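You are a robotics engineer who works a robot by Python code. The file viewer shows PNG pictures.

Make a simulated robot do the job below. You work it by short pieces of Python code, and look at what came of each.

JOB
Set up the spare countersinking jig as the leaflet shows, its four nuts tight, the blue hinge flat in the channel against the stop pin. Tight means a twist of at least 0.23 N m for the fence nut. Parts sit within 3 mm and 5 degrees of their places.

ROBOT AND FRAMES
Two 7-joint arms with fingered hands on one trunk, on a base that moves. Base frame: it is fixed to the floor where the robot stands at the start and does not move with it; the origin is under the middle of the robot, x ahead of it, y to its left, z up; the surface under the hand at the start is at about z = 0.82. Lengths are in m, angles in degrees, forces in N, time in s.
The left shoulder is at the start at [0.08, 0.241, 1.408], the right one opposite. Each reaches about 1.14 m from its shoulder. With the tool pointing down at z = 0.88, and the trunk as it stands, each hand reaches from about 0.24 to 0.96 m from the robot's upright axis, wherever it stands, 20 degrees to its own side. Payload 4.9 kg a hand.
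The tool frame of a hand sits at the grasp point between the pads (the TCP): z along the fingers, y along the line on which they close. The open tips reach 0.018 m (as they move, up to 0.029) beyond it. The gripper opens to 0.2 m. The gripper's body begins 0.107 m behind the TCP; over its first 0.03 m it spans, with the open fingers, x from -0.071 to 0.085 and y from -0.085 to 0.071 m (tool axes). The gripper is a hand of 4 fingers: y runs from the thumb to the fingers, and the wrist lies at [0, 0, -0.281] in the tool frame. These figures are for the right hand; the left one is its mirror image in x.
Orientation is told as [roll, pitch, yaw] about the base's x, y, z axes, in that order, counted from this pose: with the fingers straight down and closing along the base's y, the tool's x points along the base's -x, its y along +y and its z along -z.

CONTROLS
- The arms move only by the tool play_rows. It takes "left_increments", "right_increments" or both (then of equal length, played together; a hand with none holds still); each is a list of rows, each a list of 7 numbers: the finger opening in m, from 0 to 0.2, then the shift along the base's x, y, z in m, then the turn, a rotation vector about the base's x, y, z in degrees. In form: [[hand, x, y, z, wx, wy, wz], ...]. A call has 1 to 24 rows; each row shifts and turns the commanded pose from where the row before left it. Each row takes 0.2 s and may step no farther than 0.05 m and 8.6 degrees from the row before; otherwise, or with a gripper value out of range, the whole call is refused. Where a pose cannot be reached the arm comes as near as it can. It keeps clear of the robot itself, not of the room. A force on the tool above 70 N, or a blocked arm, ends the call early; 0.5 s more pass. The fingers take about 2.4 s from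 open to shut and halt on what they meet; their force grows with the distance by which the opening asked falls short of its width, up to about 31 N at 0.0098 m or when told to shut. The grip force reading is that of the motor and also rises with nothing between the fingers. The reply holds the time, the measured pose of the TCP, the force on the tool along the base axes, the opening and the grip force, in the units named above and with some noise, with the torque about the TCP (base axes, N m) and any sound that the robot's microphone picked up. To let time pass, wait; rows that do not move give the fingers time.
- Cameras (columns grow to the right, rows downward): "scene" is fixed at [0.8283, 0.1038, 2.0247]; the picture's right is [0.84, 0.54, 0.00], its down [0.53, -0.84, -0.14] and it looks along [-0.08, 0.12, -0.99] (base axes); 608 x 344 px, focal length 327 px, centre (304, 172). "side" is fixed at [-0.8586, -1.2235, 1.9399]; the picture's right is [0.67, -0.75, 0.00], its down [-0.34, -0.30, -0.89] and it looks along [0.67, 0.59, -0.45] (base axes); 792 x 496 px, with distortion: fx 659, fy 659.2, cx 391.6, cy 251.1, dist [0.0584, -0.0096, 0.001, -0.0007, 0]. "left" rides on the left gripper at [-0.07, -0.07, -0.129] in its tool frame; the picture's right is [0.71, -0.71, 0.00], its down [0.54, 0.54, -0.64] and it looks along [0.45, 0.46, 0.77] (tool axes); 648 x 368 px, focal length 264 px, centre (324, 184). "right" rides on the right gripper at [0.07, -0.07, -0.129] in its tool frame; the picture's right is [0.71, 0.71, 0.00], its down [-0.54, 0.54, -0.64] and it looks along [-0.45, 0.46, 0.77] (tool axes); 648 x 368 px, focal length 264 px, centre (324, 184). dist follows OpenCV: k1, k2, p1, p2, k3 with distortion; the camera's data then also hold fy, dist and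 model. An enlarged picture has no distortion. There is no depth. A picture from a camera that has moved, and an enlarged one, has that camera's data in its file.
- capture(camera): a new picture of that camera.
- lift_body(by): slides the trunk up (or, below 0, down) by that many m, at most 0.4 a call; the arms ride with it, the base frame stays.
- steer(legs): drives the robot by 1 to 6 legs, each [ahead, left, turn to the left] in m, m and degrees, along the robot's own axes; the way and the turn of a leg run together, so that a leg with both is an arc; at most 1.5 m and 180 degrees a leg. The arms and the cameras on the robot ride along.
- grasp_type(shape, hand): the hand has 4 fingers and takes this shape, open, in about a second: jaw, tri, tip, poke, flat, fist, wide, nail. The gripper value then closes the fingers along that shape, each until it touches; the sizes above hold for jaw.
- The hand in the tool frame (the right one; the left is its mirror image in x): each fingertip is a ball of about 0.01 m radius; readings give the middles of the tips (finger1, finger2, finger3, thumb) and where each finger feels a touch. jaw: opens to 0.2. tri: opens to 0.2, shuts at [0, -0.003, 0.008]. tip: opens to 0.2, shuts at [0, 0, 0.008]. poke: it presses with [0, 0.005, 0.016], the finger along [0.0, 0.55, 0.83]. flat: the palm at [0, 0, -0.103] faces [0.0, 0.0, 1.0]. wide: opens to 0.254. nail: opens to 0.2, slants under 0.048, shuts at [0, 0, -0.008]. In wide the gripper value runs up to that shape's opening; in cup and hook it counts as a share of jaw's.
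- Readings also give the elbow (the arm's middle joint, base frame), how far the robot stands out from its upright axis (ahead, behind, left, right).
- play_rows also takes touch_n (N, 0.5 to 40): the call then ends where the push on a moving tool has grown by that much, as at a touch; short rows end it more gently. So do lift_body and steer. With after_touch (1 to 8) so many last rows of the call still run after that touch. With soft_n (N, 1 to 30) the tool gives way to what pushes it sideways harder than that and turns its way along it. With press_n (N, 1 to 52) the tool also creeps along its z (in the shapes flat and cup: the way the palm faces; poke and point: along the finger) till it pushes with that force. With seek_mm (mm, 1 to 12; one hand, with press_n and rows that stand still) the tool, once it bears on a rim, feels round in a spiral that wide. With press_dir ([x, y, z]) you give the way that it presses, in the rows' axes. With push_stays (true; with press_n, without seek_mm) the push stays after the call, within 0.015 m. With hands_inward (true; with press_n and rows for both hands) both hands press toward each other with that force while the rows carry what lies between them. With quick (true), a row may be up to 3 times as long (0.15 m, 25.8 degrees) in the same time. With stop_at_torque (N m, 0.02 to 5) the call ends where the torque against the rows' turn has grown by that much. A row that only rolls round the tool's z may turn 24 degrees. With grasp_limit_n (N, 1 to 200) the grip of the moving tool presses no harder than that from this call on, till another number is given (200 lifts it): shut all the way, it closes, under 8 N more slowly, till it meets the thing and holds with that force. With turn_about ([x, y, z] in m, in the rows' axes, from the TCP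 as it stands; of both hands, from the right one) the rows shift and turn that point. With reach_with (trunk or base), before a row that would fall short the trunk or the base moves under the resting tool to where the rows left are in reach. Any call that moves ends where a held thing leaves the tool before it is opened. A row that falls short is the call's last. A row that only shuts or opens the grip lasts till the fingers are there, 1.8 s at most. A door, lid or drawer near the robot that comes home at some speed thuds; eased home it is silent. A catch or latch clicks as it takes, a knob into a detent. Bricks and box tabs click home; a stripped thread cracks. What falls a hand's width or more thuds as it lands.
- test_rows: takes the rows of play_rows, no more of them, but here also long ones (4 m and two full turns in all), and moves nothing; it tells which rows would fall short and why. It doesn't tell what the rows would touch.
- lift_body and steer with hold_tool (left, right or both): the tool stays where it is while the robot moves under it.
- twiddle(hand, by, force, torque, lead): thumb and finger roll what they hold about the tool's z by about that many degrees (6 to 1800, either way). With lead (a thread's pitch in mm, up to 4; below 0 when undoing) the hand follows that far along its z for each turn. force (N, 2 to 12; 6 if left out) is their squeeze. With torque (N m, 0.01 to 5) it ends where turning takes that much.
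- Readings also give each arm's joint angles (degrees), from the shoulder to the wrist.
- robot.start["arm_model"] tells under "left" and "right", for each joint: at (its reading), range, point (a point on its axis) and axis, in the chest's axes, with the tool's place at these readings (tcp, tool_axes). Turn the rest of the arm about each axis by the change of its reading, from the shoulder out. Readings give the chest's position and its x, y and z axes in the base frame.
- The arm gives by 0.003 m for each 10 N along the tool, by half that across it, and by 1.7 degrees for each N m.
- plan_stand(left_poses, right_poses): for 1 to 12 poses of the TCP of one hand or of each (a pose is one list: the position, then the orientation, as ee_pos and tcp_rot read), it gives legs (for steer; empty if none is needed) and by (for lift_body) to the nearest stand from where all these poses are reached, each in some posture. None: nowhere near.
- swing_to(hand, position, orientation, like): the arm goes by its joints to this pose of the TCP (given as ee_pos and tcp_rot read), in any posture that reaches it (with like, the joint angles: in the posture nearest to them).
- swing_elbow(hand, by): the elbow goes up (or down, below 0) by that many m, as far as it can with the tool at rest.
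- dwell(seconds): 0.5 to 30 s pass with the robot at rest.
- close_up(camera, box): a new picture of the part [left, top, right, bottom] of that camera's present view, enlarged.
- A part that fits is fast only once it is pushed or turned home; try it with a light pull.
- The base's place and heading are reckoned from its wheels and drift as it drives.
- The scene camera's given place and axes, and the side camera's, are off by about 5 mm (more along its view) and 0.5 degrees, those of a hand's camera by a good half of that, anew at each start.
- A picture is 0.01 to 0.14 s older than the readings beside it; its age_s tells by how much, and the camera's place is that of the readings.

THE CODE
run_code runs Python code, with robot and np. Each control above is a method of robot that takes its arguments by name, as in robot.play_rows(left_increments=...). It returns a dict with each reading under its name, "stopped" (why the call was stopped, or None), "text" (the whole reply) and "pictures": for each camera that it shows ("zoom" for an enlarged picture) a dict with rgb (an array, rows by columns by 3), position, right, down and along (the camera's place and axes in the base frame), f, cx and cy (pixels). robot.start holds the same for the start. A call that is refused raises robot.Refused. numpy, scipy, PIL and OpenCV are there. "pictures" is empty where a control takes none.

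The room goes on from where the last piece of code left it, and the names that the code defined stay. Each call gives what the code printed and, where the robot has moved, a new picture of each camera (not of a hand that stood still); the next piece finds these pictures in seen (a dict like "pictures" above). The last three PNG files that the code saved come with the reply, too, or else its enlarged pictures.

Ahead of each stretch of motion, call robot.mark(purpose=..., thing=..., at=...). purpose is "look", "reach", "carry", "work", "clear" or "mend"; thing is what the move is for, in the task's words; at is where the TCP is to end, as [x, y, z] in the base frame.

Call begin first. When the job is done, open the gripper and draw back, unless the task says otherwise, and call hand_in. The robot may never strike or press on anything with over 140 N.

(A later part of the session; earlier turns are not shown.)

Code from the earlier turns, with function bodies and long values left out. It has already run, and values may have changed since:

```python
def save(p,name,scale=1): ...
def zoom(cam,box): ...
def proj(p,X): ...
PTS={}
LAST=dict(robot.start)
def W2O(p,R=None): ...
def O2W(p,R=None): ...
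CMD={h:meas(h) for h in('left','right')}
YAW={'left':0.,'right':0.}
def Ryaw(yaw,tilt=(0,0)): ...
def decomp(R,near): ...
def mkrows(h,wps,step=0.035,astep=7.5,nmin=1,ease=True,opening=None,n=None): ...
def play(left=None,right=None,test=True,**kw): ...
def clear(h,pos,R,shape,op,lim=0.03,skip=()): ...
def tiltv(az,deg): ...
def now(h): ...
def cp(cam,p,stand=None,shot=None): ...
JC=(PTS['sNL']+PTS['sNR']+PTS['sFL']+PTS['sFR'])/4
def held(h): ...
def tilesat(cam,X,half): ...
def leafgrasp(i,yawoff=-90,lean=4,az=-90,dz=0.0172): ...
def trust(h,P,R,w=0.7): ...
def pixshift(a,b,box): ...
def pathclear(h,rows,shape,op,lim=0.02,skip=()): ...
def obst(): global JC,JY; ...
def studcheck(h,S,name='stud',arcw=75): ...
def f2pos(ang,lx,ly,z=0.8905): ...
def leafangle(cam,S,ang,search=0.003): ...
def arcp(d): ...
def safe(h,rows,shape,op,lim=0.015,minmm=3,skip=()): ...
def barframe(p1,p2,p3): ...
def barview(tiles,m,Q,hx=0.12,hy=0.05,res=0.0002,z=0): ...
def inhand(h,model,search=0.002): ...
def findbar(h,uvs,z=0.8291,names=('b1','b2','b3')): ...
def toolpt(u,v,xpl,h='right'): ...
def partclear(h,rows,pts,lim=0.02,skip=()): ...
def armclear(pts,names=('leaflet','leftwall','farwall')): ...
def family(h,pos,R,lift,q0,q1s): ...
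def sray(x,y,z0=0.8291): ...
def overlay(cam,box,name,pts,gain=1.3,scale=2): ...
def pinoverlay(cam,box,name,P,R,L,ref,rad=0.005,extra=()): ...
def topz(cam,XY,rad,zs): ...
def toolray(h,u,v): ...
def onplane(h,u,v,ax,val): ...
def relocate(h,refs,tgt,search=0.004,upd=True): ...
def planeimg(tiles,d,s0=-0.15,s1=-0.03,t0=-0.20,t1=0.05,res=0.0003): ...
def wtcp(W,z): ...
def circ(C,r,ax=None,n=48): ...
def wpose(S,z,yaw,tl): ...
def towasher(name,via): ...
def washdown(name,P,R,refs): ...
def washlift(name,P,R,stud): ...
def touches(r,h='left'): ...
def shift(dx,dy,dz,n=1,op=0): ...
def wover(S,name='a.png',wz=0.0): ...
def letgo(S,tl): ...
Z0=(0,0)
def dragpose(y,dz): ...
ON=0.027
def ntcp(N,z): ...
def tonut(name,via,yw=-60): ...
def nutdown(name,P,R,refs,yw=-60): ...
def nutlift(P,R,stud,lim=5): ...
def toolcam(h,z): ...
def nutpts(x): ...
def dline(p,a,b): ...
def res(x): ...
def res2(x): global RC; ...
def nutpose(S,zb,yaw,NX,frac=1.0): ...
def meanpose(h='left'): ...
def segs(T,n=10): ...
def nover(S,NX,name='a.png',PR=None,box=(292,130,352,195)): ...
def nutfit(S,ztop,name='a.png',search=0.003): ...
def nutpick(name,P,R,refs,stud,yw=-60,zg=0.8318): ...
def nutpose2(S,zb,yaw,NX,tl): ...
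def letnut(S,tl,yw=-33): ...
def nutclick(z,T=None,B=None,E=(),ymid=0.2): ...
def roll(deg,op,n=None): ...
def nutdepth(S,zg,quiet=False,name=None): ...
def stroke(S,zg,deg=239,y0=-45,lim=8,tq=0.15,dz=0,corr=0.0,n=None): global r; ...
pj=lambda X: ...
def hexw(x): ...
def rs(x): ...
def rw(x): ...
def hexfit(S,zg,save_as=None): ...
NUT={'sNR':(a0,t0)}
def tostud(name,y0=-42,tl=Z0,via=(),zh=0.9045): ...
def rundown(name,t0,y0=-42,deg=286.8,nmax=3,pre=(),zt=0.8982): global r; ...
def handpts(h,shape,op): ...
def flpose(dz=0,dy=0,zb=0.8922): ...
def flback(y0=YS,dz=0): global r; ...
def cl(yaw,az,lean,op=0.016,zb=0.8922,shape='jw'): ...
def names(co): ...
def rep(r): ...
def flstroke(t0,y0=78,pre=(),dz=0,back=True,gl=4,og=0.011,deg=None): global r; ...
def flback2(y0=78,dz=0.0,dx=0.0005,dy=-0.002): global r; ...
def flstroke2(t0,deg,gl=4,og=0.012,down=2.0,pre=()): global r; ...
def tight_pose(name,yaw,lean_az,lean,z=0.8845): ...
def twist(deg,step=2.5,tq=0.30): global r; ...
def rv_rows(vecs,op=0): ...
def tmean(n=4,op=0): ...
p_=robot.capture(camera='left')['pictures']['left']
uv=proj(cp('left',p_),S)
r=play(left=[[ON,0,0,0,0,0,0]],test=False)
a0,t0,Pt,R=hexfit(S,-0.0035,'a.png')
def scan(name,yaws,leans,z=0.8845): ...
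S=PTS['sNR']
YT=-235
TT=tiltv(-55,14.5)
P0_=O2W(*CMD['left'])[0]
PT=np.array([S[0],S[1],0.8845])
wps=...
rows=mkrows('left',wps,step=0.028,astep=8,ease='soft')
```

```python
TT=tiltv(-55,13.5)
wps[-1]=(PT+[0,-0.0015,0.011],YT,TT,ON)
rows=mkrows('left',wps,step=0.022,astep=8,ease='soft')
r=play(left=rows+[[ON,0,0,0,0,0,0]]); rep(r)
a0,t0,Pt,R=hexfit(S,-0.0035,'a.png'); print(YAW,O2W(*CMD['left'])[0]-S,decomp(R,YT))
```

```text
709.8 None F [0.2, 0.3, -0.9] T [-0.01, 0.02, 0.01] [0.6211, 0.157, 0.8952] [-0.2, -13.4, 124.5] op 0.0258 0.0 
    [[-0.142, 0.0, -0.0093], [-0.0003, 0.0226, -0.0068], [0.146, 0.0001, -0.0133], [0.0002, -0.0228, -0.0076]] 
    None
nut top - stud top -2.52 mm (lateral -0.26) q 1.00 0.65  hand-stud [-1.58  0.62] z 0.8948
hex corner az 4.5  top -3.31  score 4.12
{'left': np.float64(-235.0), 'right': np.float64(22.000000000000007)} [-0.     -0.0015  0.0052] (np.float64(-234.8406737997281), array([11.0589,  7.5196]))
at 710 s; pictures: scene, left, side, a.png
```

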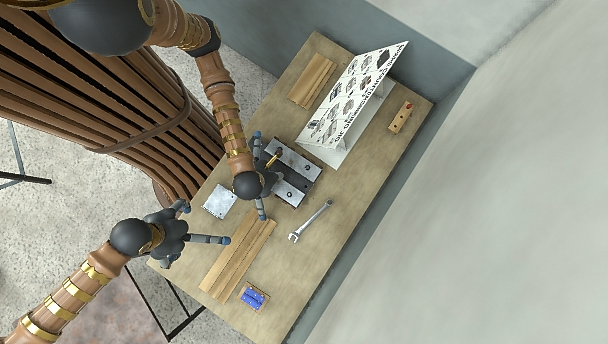

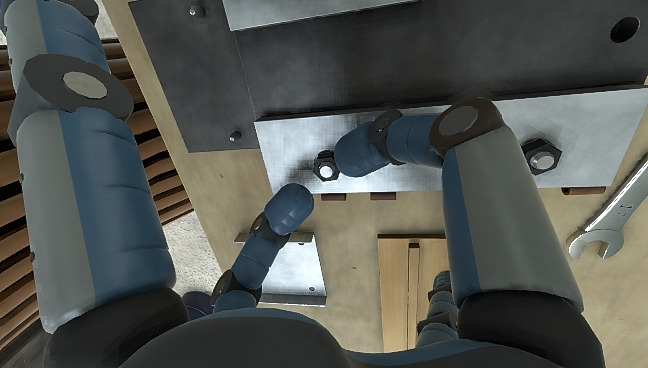

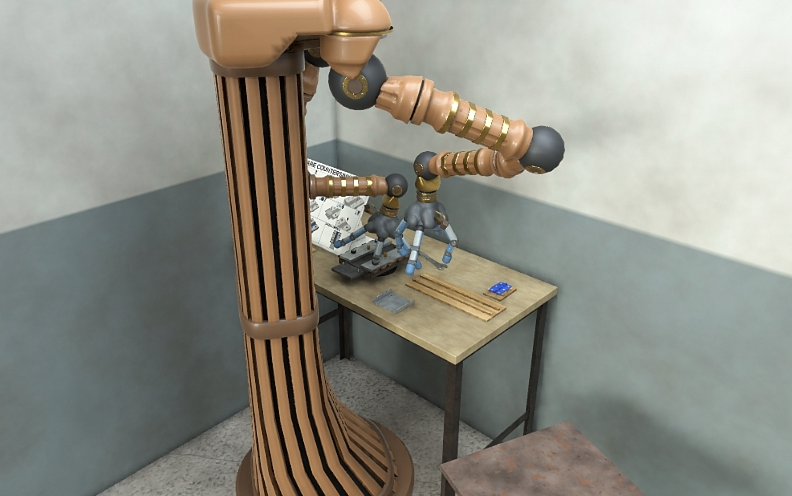

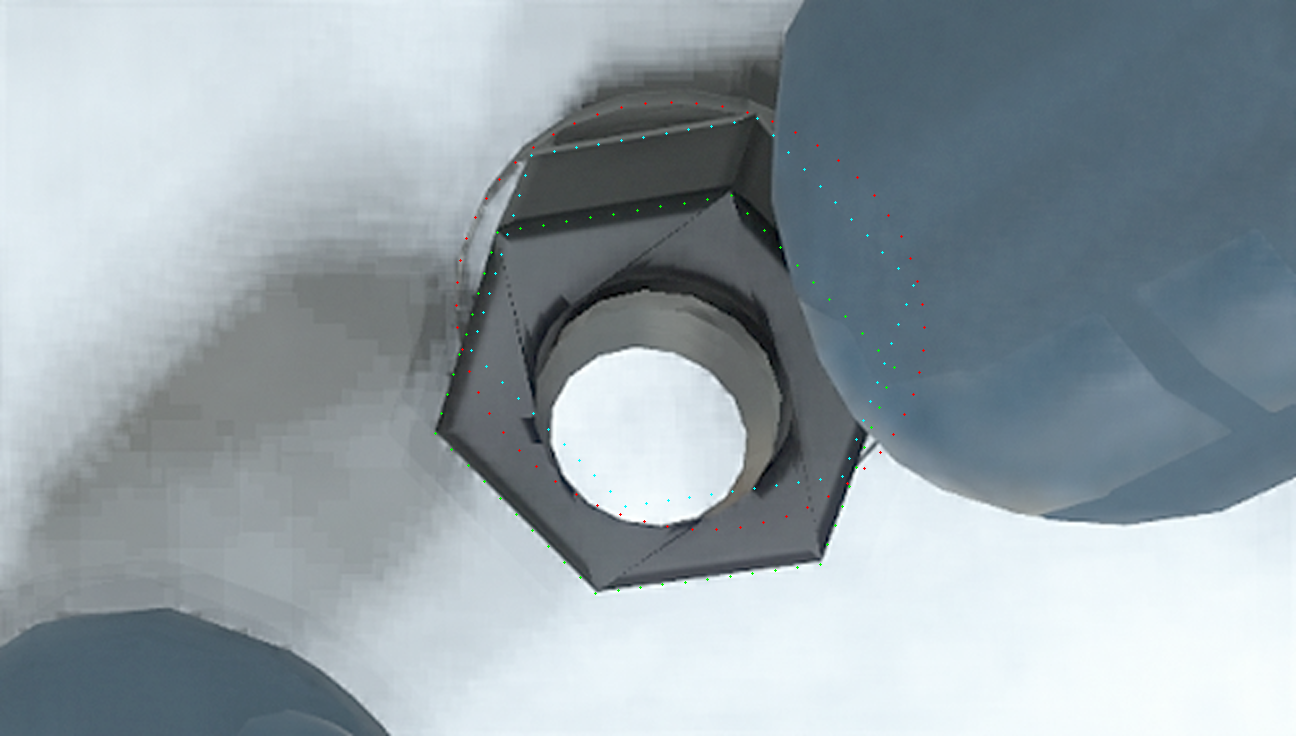

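```python
robot.mark(purpose='work',thing='nut',at=list(W2O([S[0],S[1],0.8848])))
r=play(left=shift(1.5,-0.6,-6,1,ON)+shift(0,0,-6.3,2,ON),touch_n=5); rep(r)
if r['stopped'] is None:
    r=play(left=[[0,0,0,0,0,0,0]]*8,grasp_limit_n=32,test=False); rep(r)
    if r['left_finger_force']>15 and r['left_ee_pos'][2]<0.8868:
        r=play(left=[[0,0,0,0,0,0,-3.4]]*14,stop_at_torque=0.14); rep(r); print(YAW,decomp(now('left')[1],YAW['left']))
        tmean(2)
p_=robot.capture(camera='left')['pictures']['left']; uv=proj(cp('left',p_),S)
save(zoom('left',(uv[0]-50,uv[1]-40,uv[0]+50,uv[1]+30)),'a.png',2)
```

```text
710.9 None F [0.2, -0.9, -0.6] T [0.01, 0.0, 0.02] [0.6238, 0.1556, 0.8825] [-0.2, -13.3, 124.5] op 0.0258 0.1 
    [[-0.142, 0.0, -0.0093], [-0.0003, 0.0226, -0.0068], [0.146, 0.0001, -0.0133], [0.0002, -0.0228, -0.0076]] 
    None
713.3 None F [-0.8, -0.1, 1.6] T [-0.02, -0.01, 0.0] [0.6238, 0.1553, 0.8829] [-0.2, -13.3, 124.5] op 0.0106 31.1 
    [[-0.1223, -0.0004, 0.0034], [-0.0002, 0.0158, -0.0079], [0.1165, 0.0001, 0.0075], [0.0004, -0.0146, -0.0079]] 
    [None, [0.0013, 0.0092, -0.0014], None, [0.0004, -0.0088, -0.0016]]
715.6 stopped in row 6 (left hand): the torque grew by the amount asked; the commanded pose is now the measured one F [0.5, -2.6, 0.2] T [-0.01, -0.03, 0.04] [0.6235, 0.1565, 0.8826] [-0.1, -13.5, 106.7] op 0.0102 31.1 
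    [[-0.1223, -0.0004, 0.0034], [-0.0002, 0.0158, -0.0079], [0.1165, 0.0001, 0.0075], [0.0004, -0.0146, -0.0079]] 
    [None, [-0.0002, 0.0091, -0.0007], None, [0.0002, -0.008, -0.0018]]
{'left': np.float64(-252.7502723383936), 'right': np.float64(22.000000000000007)} (np.float64(-252.7502723383936), array([12.8896,  3.8967]))
torque [-0.015 -0.03   0.04 ] [0.03 0.05] t 716.2 [None, [-0.0013, 0.0088, -0.0013], None, [0.0016, -0.0077, -0.0014]]
at 716 s; pictures: scene, left, side, a.png
```

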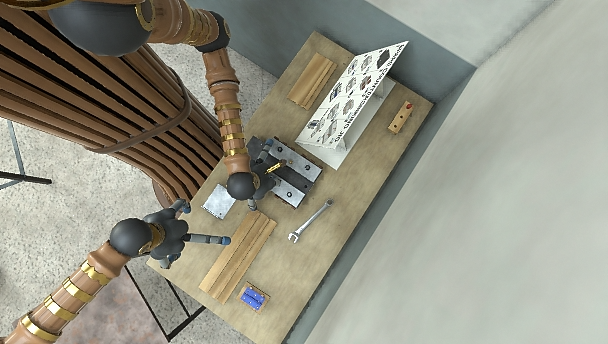

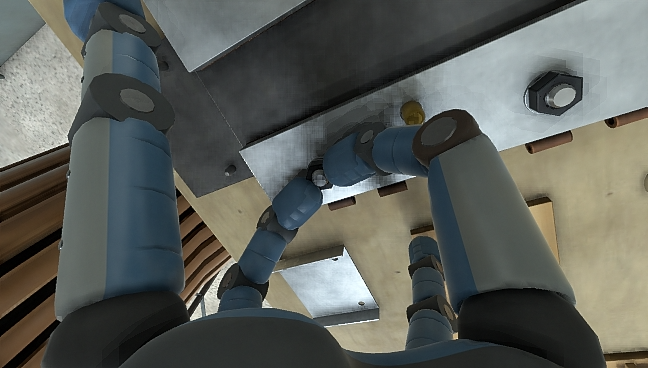

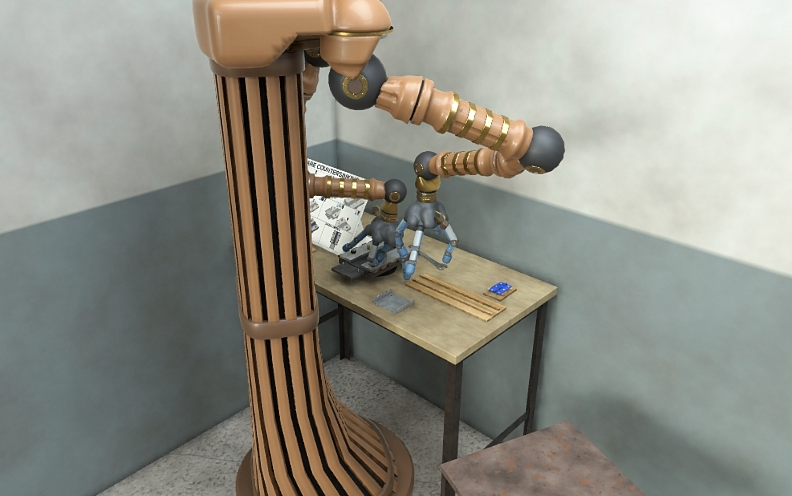

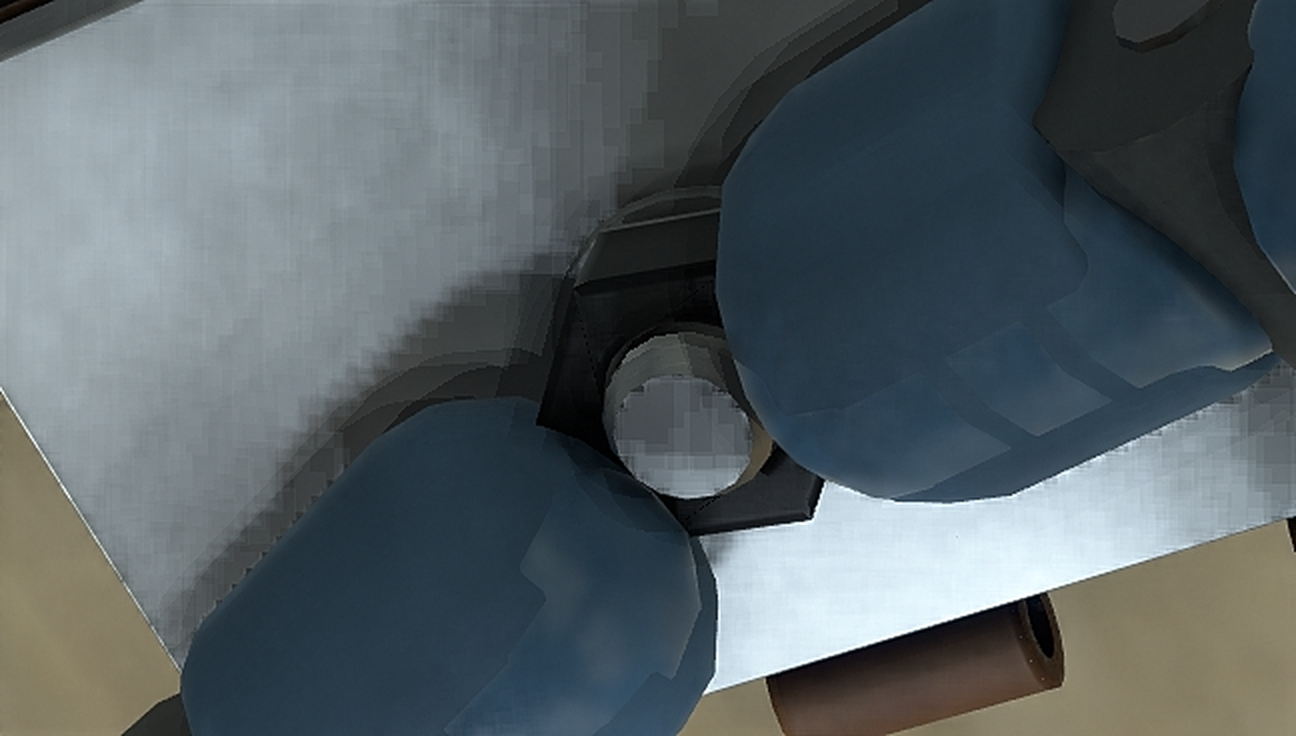

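```python
r=play(left=[[0,0,0,0,0,0,-2.5]]*12,stop_at_torque=0.28); rep(r); print(YAW,decomp(now('left')[1],YAW['left']))
tq=tmean(3)
p_=robot.capture(camera='left')['pictures']['left']; uv=proj(cp('left',p_),S)
save(zoom('left',(uv[0]-50,uv[1]-40,uv[0]+50,uv[1]+30)),'a.png',2)
```

```text
721.3 None F [-2.8, 2.5, 3.3] T [-0.02, -0.01, 0.32] [0.6237, 0.1551, 0.8847] [0.0, -13.2, 77.2] op 0.0098 30.7 
    [[-0.1239, -0.0001, 0.0041], [0.0021, 0.0162, -0.0074], [0.1165, 0.0001, 0.0075], [-0.0001, -0.0158, -0.0066]] 
    [None, [-0.0027, 0.0098, 0.0009], None, [0.0029, -0.0089, 0.0003]]
{'left': np.float64(-282.7502723383936), 'right': np.float64(22.000000000000007)} (np.float64(-282.1954052489988), array([12.8779, -2.8813]))
torque [ 0.017 -0.01   0.333] [0.34 0.34 0.32] t 722.1 [None, [-0.0027, 0.0104, 0.0016], None, [0.003, -0.0083, 0.0001]]
at 722 s; pictures: scene, left, side, a.png
```

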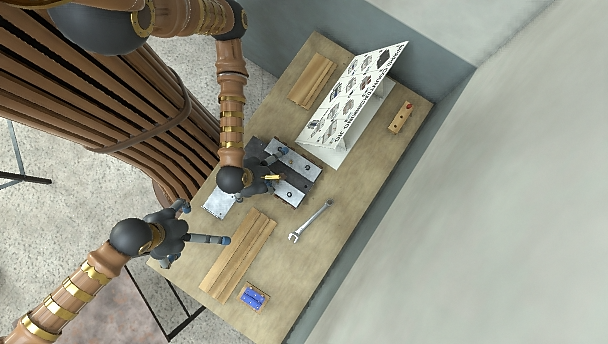

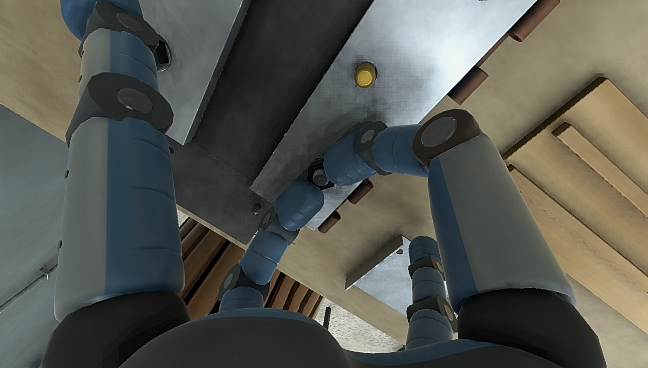

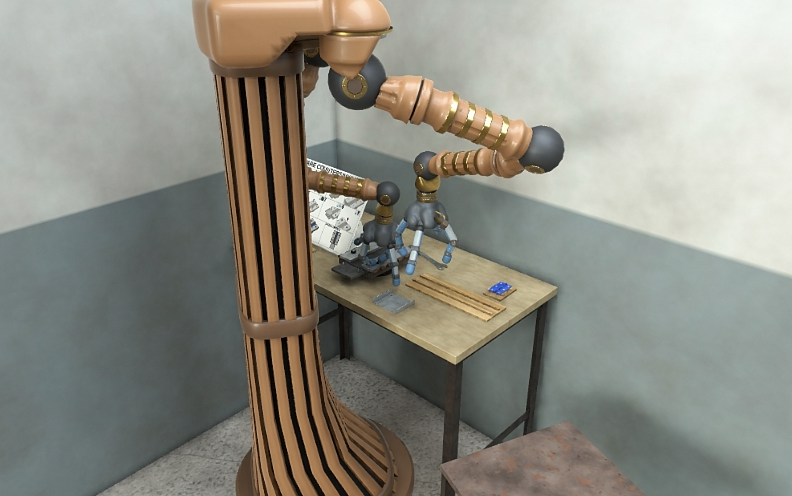

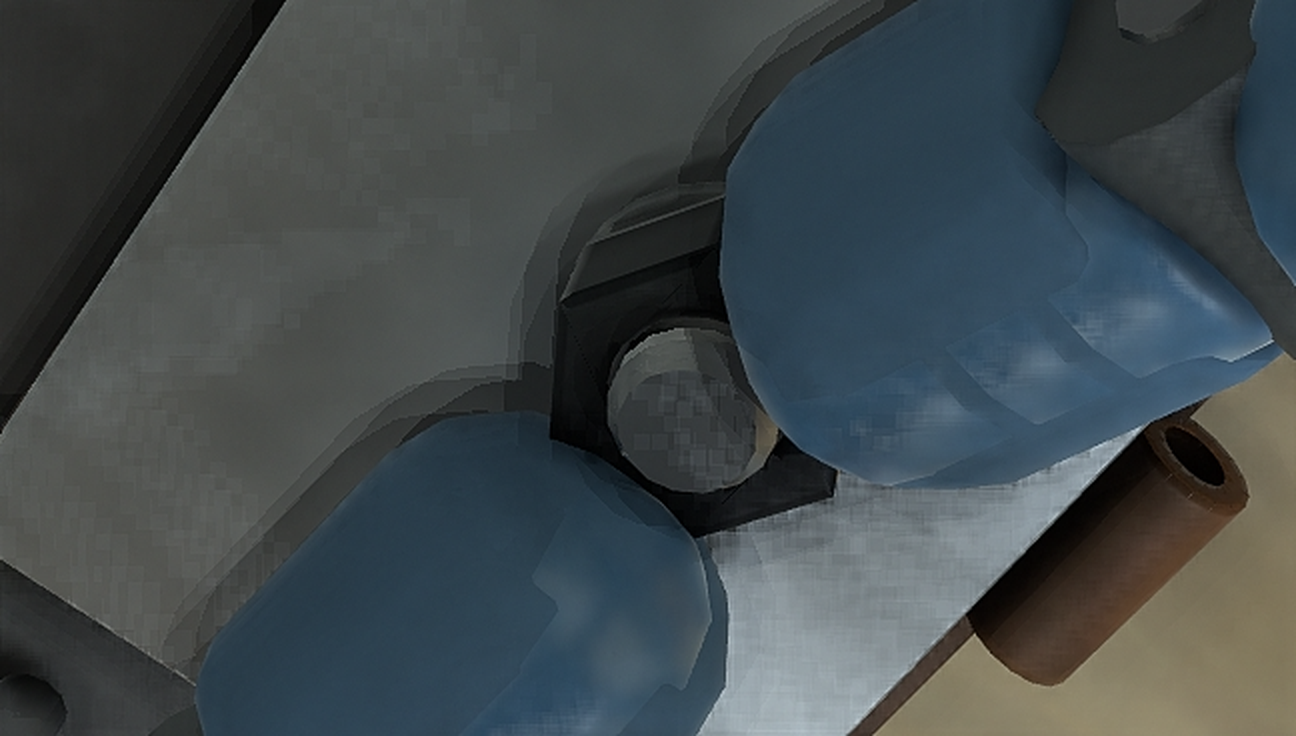

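```python
r=play(left=[[ON,0,0,0,0,0,0]],test=False); rep(r)
a0,t0,Pt,R=hexfit(S,-0.0035,'a.png'); NUT['sNR']=(a0,t0)
S=PTS['sFR']
for y0,az0 in ((-275,-95),(-215,-35)):
  for lean in (10,13,16):
    print(y0,lean,[(d,)+([x for x in clear('left',np.array([S[0],S[1],0.884]),Ryaw(y0-d,tiltv(az0-d,lean)),'nh',0.012,0.008,skip=('leaves','sFR')) if x[1]!='tip']+[()])[0] for d in range(0,70,8)])
```

```text
724.5 None F [0.2, 0.4, -0.1] T [0.01, 0.0, 0.01] [0.6238, 0.1546, 0.8848] [0.1, -13.1, 77.6] op 0.0268 0.0 
    [[-0.1423, -0.0004, -0.0101], [0.001, 0.0234, -0.0084], [0.1416, 0.0001, -0.0099], [-0.0001, -0.0231, -0.007]] 
    None
nut top - stud top -2.56 mm (lateral -0.12) q 0.81 0.50  hand-stud [ 0.4  -0.24] z 0.884
hex corner az 29.0  top -3.50  score 4.02
-275 10 [(0, 'sFL', 'idle', -3.8), (8, 'dR', 'finger', 5.3), (16, 'dR', 'finger', 4.9), (24, 'dR', 'finger', 6.1), (32,), (40,), (48,), (56,), (64,)]
-275 13 [(0, 'sFL', 'idle', 2.3), (8, 'rack', 'idle', 3.5), (16, 'rack', 'idle', 3.5), (24, 'rack', 'idle', 4.7), (32, 'dR', 'finger', 7.4), (40,), (48,), (56,), (64,)]
-275 16 [(0, 'rack', 'idle', -2.5), (8, 'rack', 'idle', -2.5), (16, 'rack', 'idle', -2.4), (24, 'rack', 'idle', 0.3), (32, 'rack', 'idle', 6.6), (40,), (48,), (56,), (64,)]
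-215 10 [(0,), (8,), (16, 'dL', 'idle', 1.9), (24, 'dL', 'idle', -7.7), (32, 'dL', 'idle', -4.5), (40,), (48, 'sFL', 'idle', 3.0), (56, 'sFL', 'idle', -4.0), (64, 'sFL', 'idle', 0.6)]
-215 13 [(0,), (8,), (16, 'dL', 'idle', 4.7), (24, 'dL', 'idle', -1.6), (32, 'dL', 'idle', 0.2), (40,), (48, 'rack', 'idle', 3.6), (56, 'sFL', 'idle', 2.2), (64, 'rack', 'idle', 3.5)]
-215 16 [(0, 'spanner', 'idle', 5.5), (8,), (16,), (24, 'dL', 'idle', 4.5), (32, 'dL', 'idle', 5.9), (40, 'rack', 'idle', 7.3), (48, 'rack', 'idle', -2.3), (56, 'rack', 'idle', -2.5), (64, 'rack', 'idle', -2.5)]
at 724 s; pictures: scene, left, side, a.png
```

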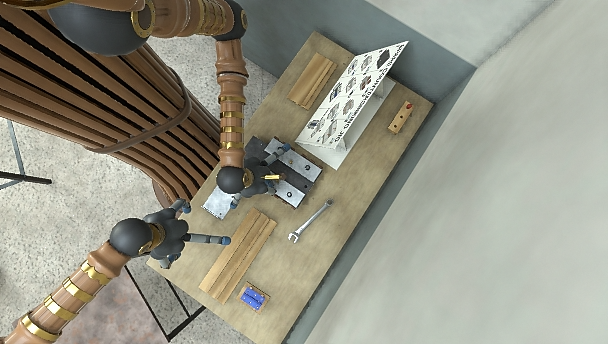

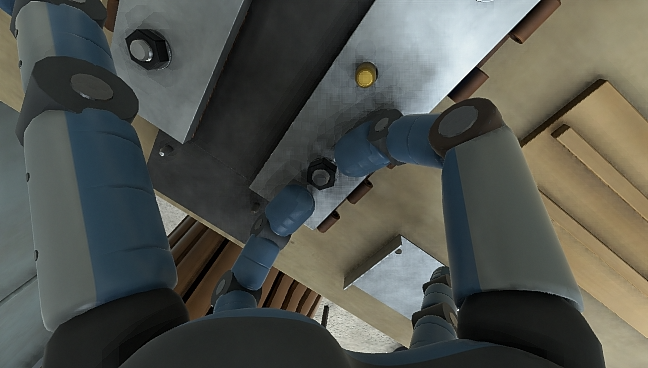

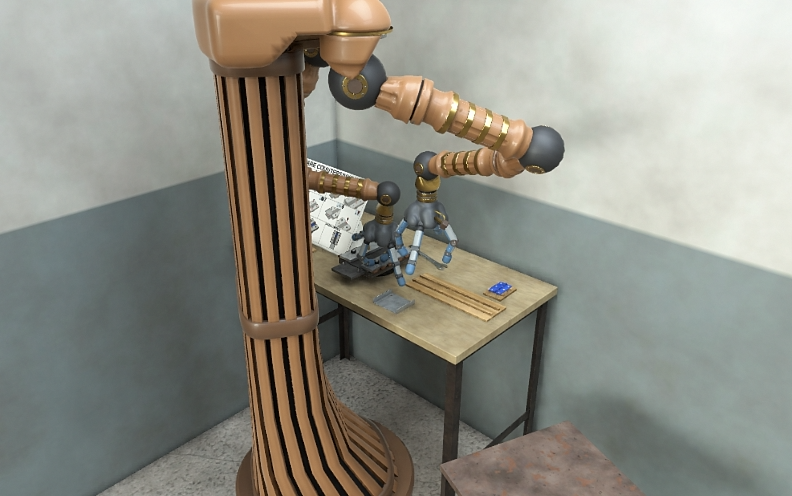

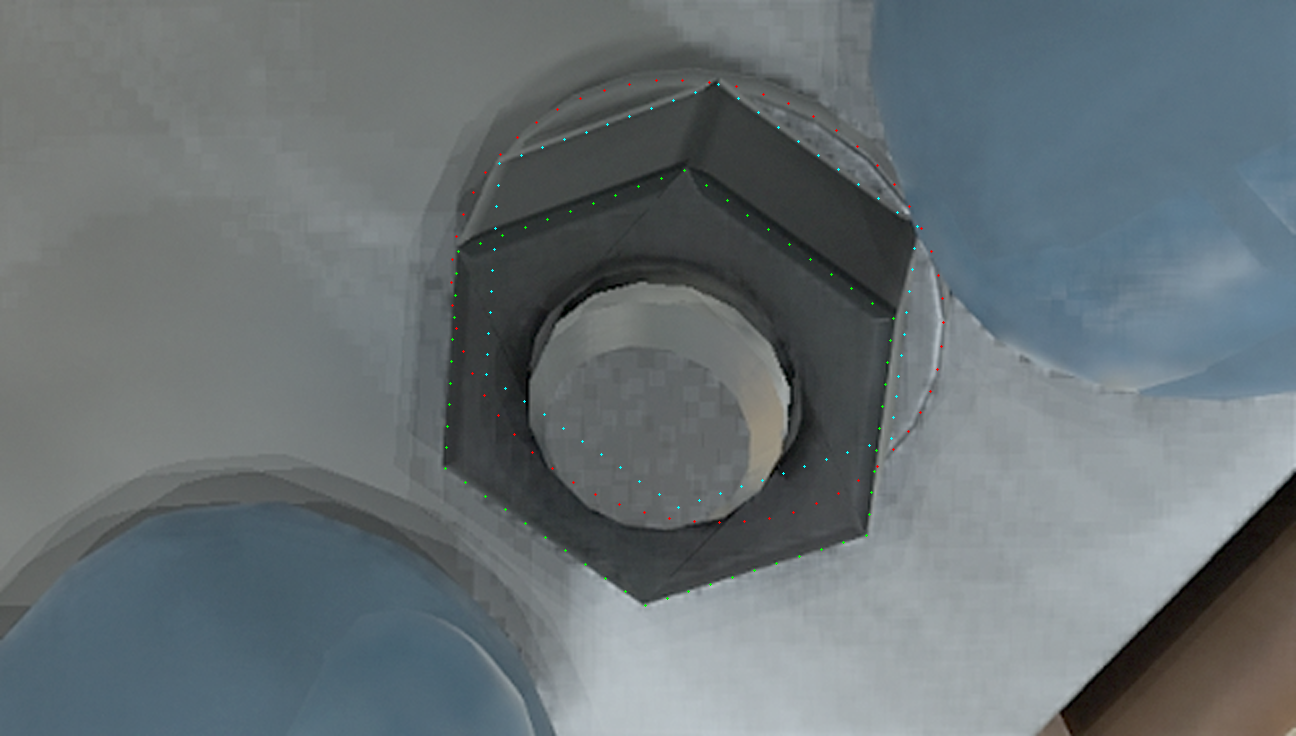

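```python
S=PTS['sFR']; YT=-275; TT=tiltv(-95,13.3); P0_=O2W(*CMD['left'])[0]; tl0=decomp(O2W(*CMD['left'])[1],YAW['left'])[1]
robot.mark(purpose='reach',thing='nut',at=list(W2O([S[0],S[1],0.8845])))
PT=np.array([S[0],S[1],0.8845])
wps=[((P0_[0]+0.001,P0_[1],0.904),-282,tl0,ON),((0.66,0.156,0.914),-280,TT,ON),((S[0]-0.01,S[1]-0.001,0.912),-276,TT,ON),(PT+[0.0005,-0.0015,0.011],YT,TT,ON)]
rows=mkrows('left',wps,step=0.022,astep=8,ease='soft'); print(len(rows),pathclear('left',rows,'nail',None,0.012,skip=('leaves',)))
print(robot.test_rows(left_increments=rows+[[0,0,0,-0.011,0,0,0]]+[[0,0,0,0,0,0,-8]]*7)['text'])
w=pathclear('left',rows,'nail',None,0.012,skip=('leaves',))
if all(v[0]>3 or k[0]=='sNR' for k,v in w.items()):
    r=play(left=rows+[[ON,0,0,0,0,0,0]]); rep(r)
    a0,t0,Pt,R=hexfit(S,-0.0035,'a.png'); print(YAW,O2W(*CMD['left'])[0]-S,decomp(R,YT))
```

```text
8 {('sNR', 'tip'): (5.9, 0), ('barR', 'tip'): (9.0, 0), ('sFR', 'tip'): (9.8, 7)}
every row is in reach
left fingertips at the last pose, as now bent (base frame): [[0.862, 0.216, 0.926], [0.729, 0.171, 0.891], [0.618, 0.085, 0.861], [0.752, 0.131, 0.891]]
726.5 None F [-0.4, 0.1, -0.2] T [-0.04, 0.02, 0.01] [0.7427, 0.1514, 0.8949] [0.1, -13.3, 84.2] op 0.0268 0.1 
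    [[-0.1423, -0.0004, -0.0101], [0.001, 0.0234, -0.0084], [0.1442, -0.0004, -0.0112], [-0.0001, -0.0231, -0.007]] 
    None
nut top - stud top -2.41 mm (lateral 0.13) q 0.88 0.50  hand-stud [-0.53 -0.17] z 0.8938
hex corner az 25.0  top -3.32  score 4.59
{'left': np.float64(-275.0), 'right': np.float64(22.000000000000007)} [ 0.0005 -0.0015  0.0052] (np.float64(-275.07857894995976), array([13.2747, -1.1182]))
at 726 s; pictures: scene, left, side, a.png
```

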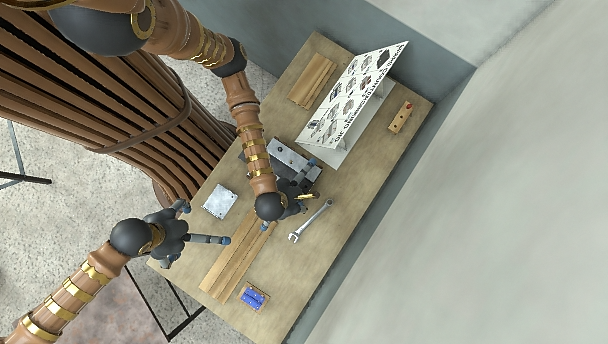

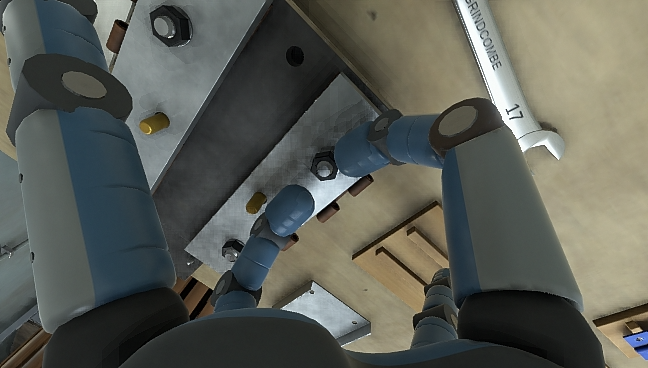

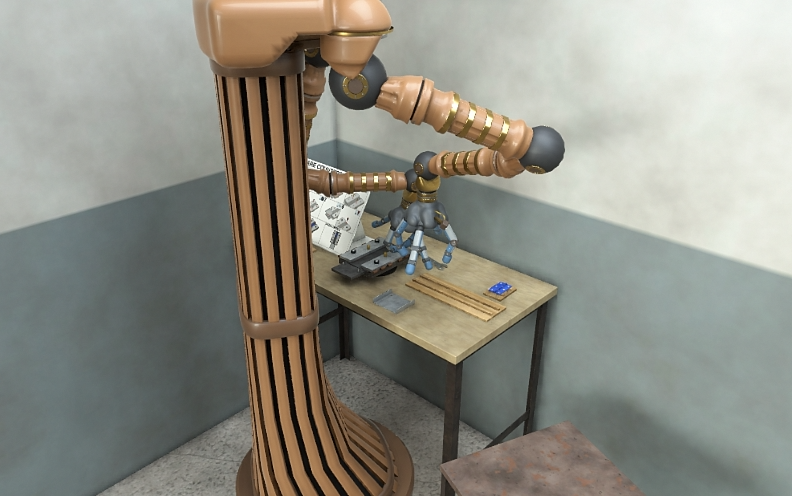

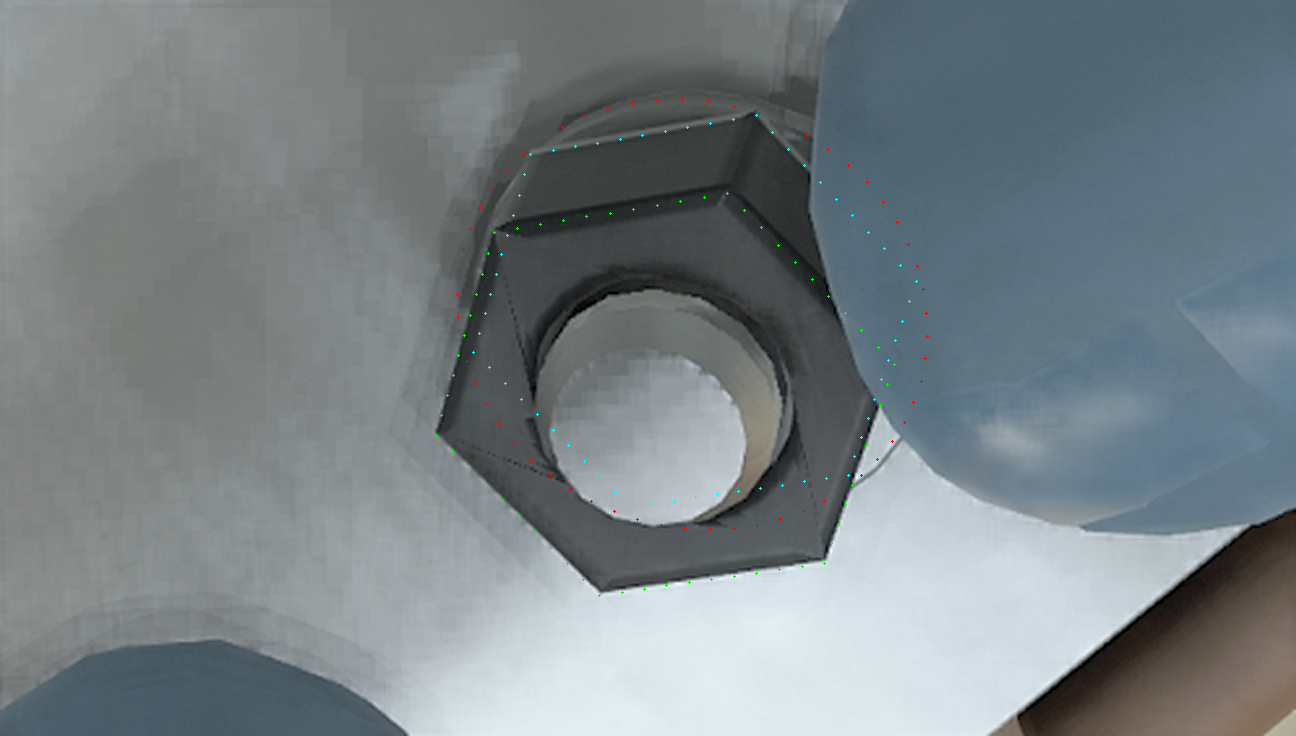

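```python
robot.mark(purpose='work',thing='nut',at=list(W2O([S[0],S[1],0.8848])))
r=play(left=shift(0.5,0.1,-5,1,ON)+shift(0,0,-5.3,2,ON),touch_n=5); rep(r)
if r['stopped'] is None:
    r=play(left=[[0,0,0,0,0,0,0]]*6,grasp_limit_n=32,test=False); rep(r)
    if r['left_finger_force']>12 and r['left_ee_pos'][2]<0.8868:
        r=play(left=[[0,0,0,0,0,0,-4]]*5+[[0,0,0,0,0,0,-2.5]]*11,stop_at_torque=0.31); rep(r); print(YAW,decomp(now('left')[1],YAW['left']))
        tq=tmean(3)
p_=robot.capture(camera='left')['pictures']['left']; uv=proj(cp('left',p_),S)
save(zoom('left',(uv[0]-50,uv[1]-40,uv[0]+50,uv[1]+30)),'a.png',2)
```

```text
727.4 None F [-0.5, -0.5, 0.4] T [-0.02, 0.0, -0.05] [0.7434, 0.1521, 0.8848] [0.0, -13.3, 84.2] op 0.0268 0.1 
    [[-0.1423, -0.0004, -0.0101], [0.001, 0.0234, -0.0084], [0.1442, -0.0004, -0.0112], [-0.0001, -0.0231, -0.007]] 
    None
729.4 None F [1.4, 0.8, 3.1] T [-0.01, 0.0, 0.02] [0.7444, 0.152, 0.8856] [0.0, -13.3, 84.3] op 0.0102 5.2 
    [[-0.1383, -0.0003, -0.0075], [0.0002, 0.0158, -0.0078], [0.1419, -0.0002, -0.0089], [0.0003, -0.0137, -0.009]] 
    [None, [-0.0001, 0.0095, -0.0001], None, [0.0018, -0.008, -0.0013]]
at 729 s; pictures: scene, left, side, a.png
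```

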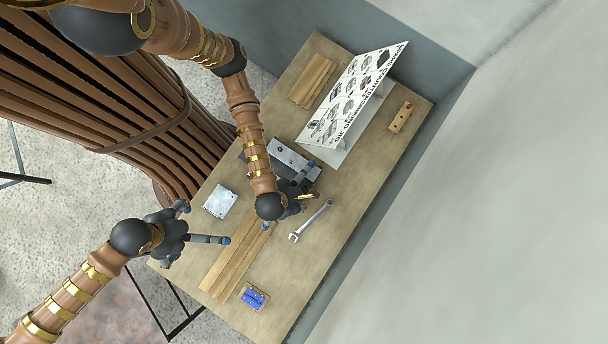

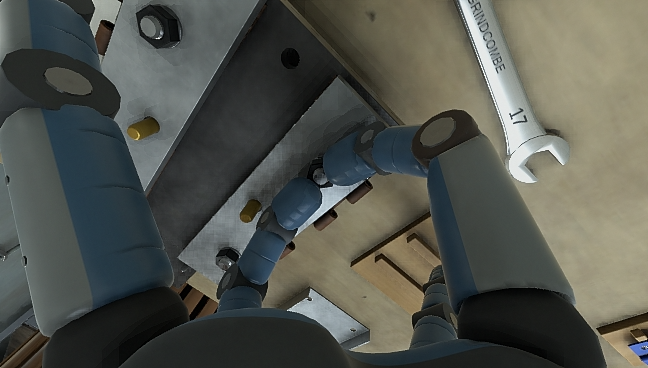

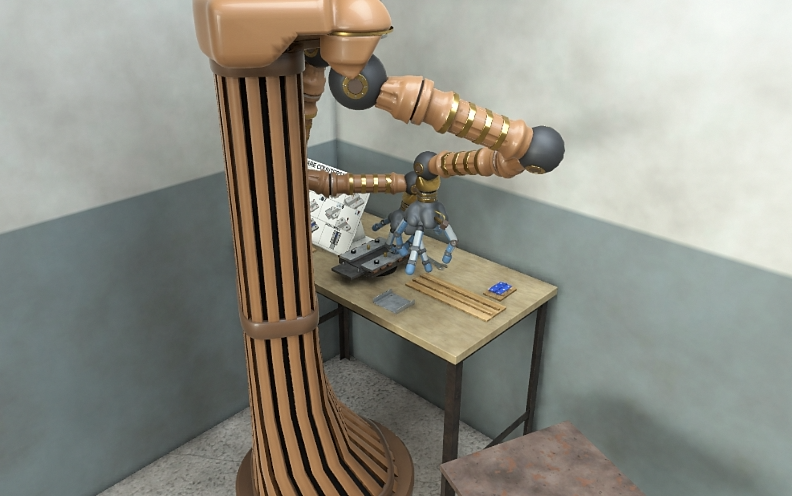

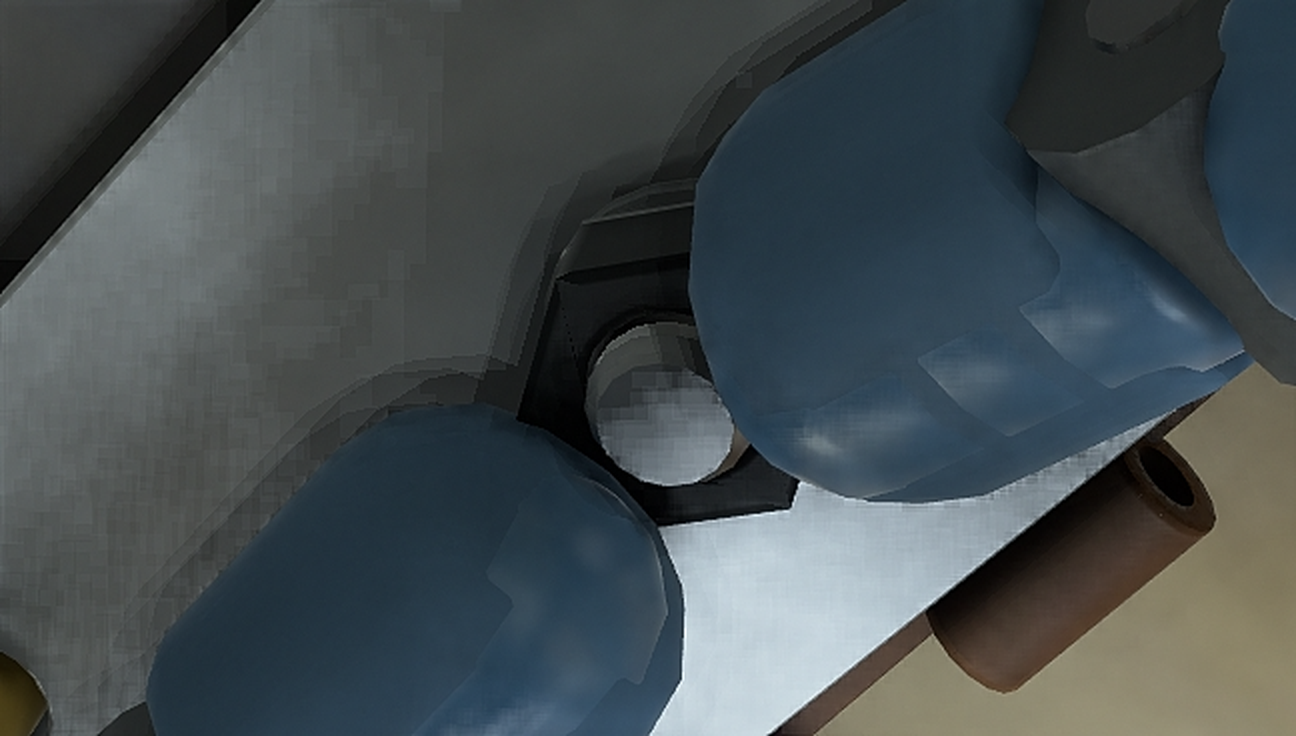

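```python
r=play(left=shift(0,0,-1,1,0)+[[0,0,0,0,0,0,0]]*5,test=False); rep(r)
if r['left_finger_force']>18:
    r=play(left=[[0,0,0,0,0,0,-4]]*5+[[0,0,0,0,0,0,-2.5]]*11,stop_at_torque=0.31); rep(r); print(YAW,decomp(now('left')[1],YAW['left']))
    tq=tmean(3)
p_=robot.capture(camera='left')['pictures']['left']; uv=proj(cp('left',p_),S)
save(zoom('left',(uv[0]-50,uv[1]-40,uv[0]+50,uv[1]+30)),'a.png',2)
```

```text
730.6 None F [1.7, -0.4, 5.6] T [-0.01, 0.02, -0.02] [0.7444, 0.1519, 0.8856] [0.0, -13.3, 84.3] op 0.0102 4.8 
    [[-0.1383, -0.0003, -0.0075], [0.0002, 0.0158, -0.0078], [0.1419, -0.0002, -0.0089], [0.0003, -0.0137, -0.009]] 
    [None, [-0.0002, 0.0094, -0.0015], None, [0.0015, -0.0073, -0.0013]]
at 731 s; pictures: scene, side, a.png
```

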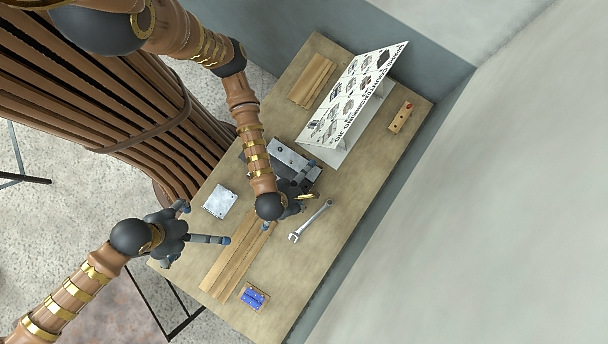

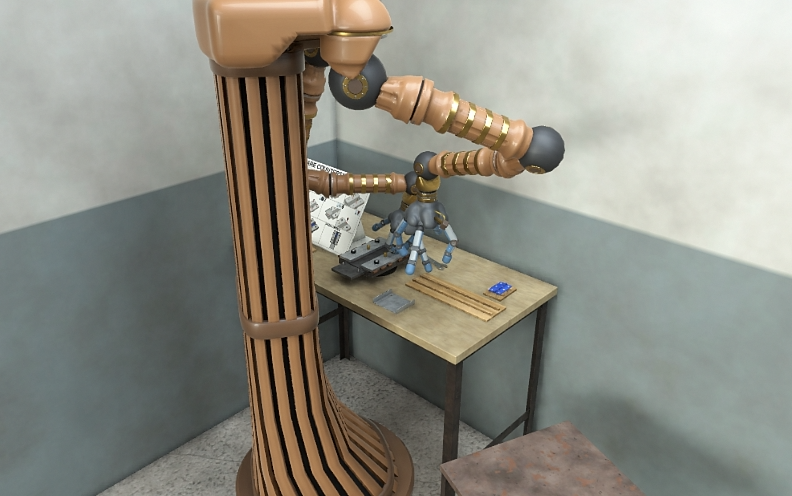

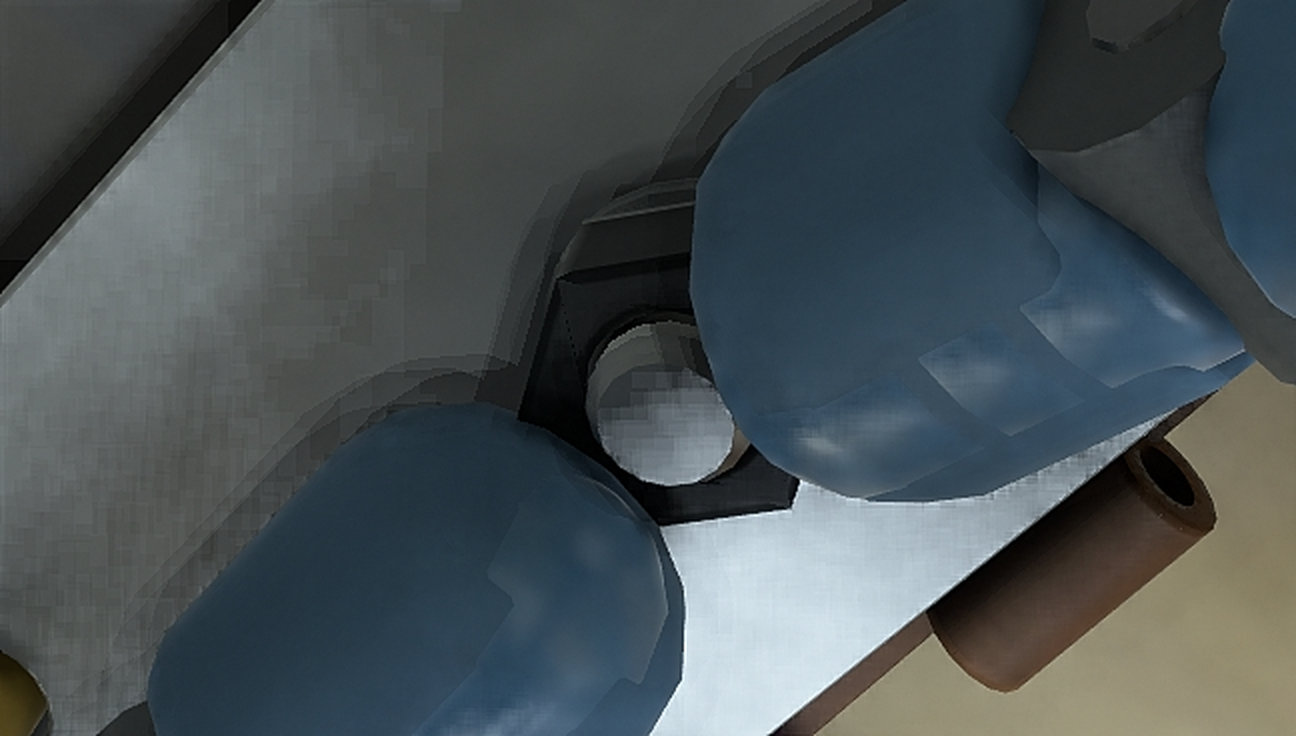

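```python
print(LAST['t'],O2W(*CMD['left'])[0],YAW)
robot.mark(purpose='mend',thing='nut',at=list(W2O([S[0],S[1],0.883])))
r=play(left=[[0.02,0,0,0,0,0,0]]+shift(0.3,0,-1.3,1,0.02)+[[0.02,0,0,0,0,0,0]],test=False); rep(r)
robot.mark(purpose='work',thing='nut',at=list(W2O([S[0],S[1],0.883])))
r=play(left=[[0,0,0,0,0,0,0]]*7,grasp_limit_n=32,test=False); rep(r)
if r['left_finger_force']>18:
    r=play(left=[[0,0,0,0,0,0,-4]]*5+[[0,0,0,0,0,0,-2.5]]*11,stop_at_torque=0.31); rep(r); print(YAW,decomp(now('left')[1],YAW['left']))
    tq=tmean(3)
p_=robot.capture(camera='left')['pictures']['left']; uv=proj(cp('left',p_),S)
save(zoom('left',(uv[0]-50,uv[1]-40,uv[0]+50,uv[1]+30)),'a.png',2)
```

```text
730.6 [0.7411 0.1533 0.8842] {'left': np.float64(-275.0), 'right': np.float64(22.000000000000007)}
732.8 None F [-0.3, 0.3, 0.0] T [0.03, 0.0, 0.01] [0.7431, 0.1517, 0.8819] [0.0, -13.3, 84.2] op 0.0197 0.0 
    [[-0.1458, 0.0005, -0.0137], [-0.0003, 0.0205, -0.0075], [0.144, -0.0004, -0.0115], [-0.0002, -0.0205, -0.007]] 
    None
735.0 None F [1.1, -1.1, 1.2] T [0.01, -0.01, 0.03] [0.7433, 0.1515, 0.8821] [0.0, -13.3, 84.2] op 0.0094 31.2 
    [[-0.115, -0.0005, 0.0053], [0.0006, 0.0156, -0.0076], [0.123, -0.0007, 0.004], [0.0004, -0.0149, -0.0071]] 
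    [None, [-0.0023, 0.0074, 0.0006], None, [-0.0011, -0.0099, 0.0008]]
738.5 None F [-3.5, -1.0, 1.0] T [0.0, -0.03, 0.15] [0.743, 0.1521, 0.8822] [0.2, -13.1, 37.1] op 0.0092 31.2 
    [[-0.115, -0.0005, 0.0053], [0.0006, 0.0156, -0.0076], [0.123, -0.0007, 0.004], [0.0004, -0.0149, -0.0071]] 
    [None, [-0.004, 0.0076, 0.0009], None, [0.0024, -0.0095, 0.0013]]
{'left': np.float64(-322.49999999999994), 'right': np.float64(22.000000000000007)} (np.float64(-322.2895138612166), array([  8.0778, -10.3122]))
torque [-0.02  -0.023  0.12 ] [0.11 0.11 0.14] t 739.4 [None, [-0.0041, 0.0085, 0.0013], None, [0.0026, -0.0083, 0.0014]]
at 739 s; pictures: scene, left, side, a.png
```

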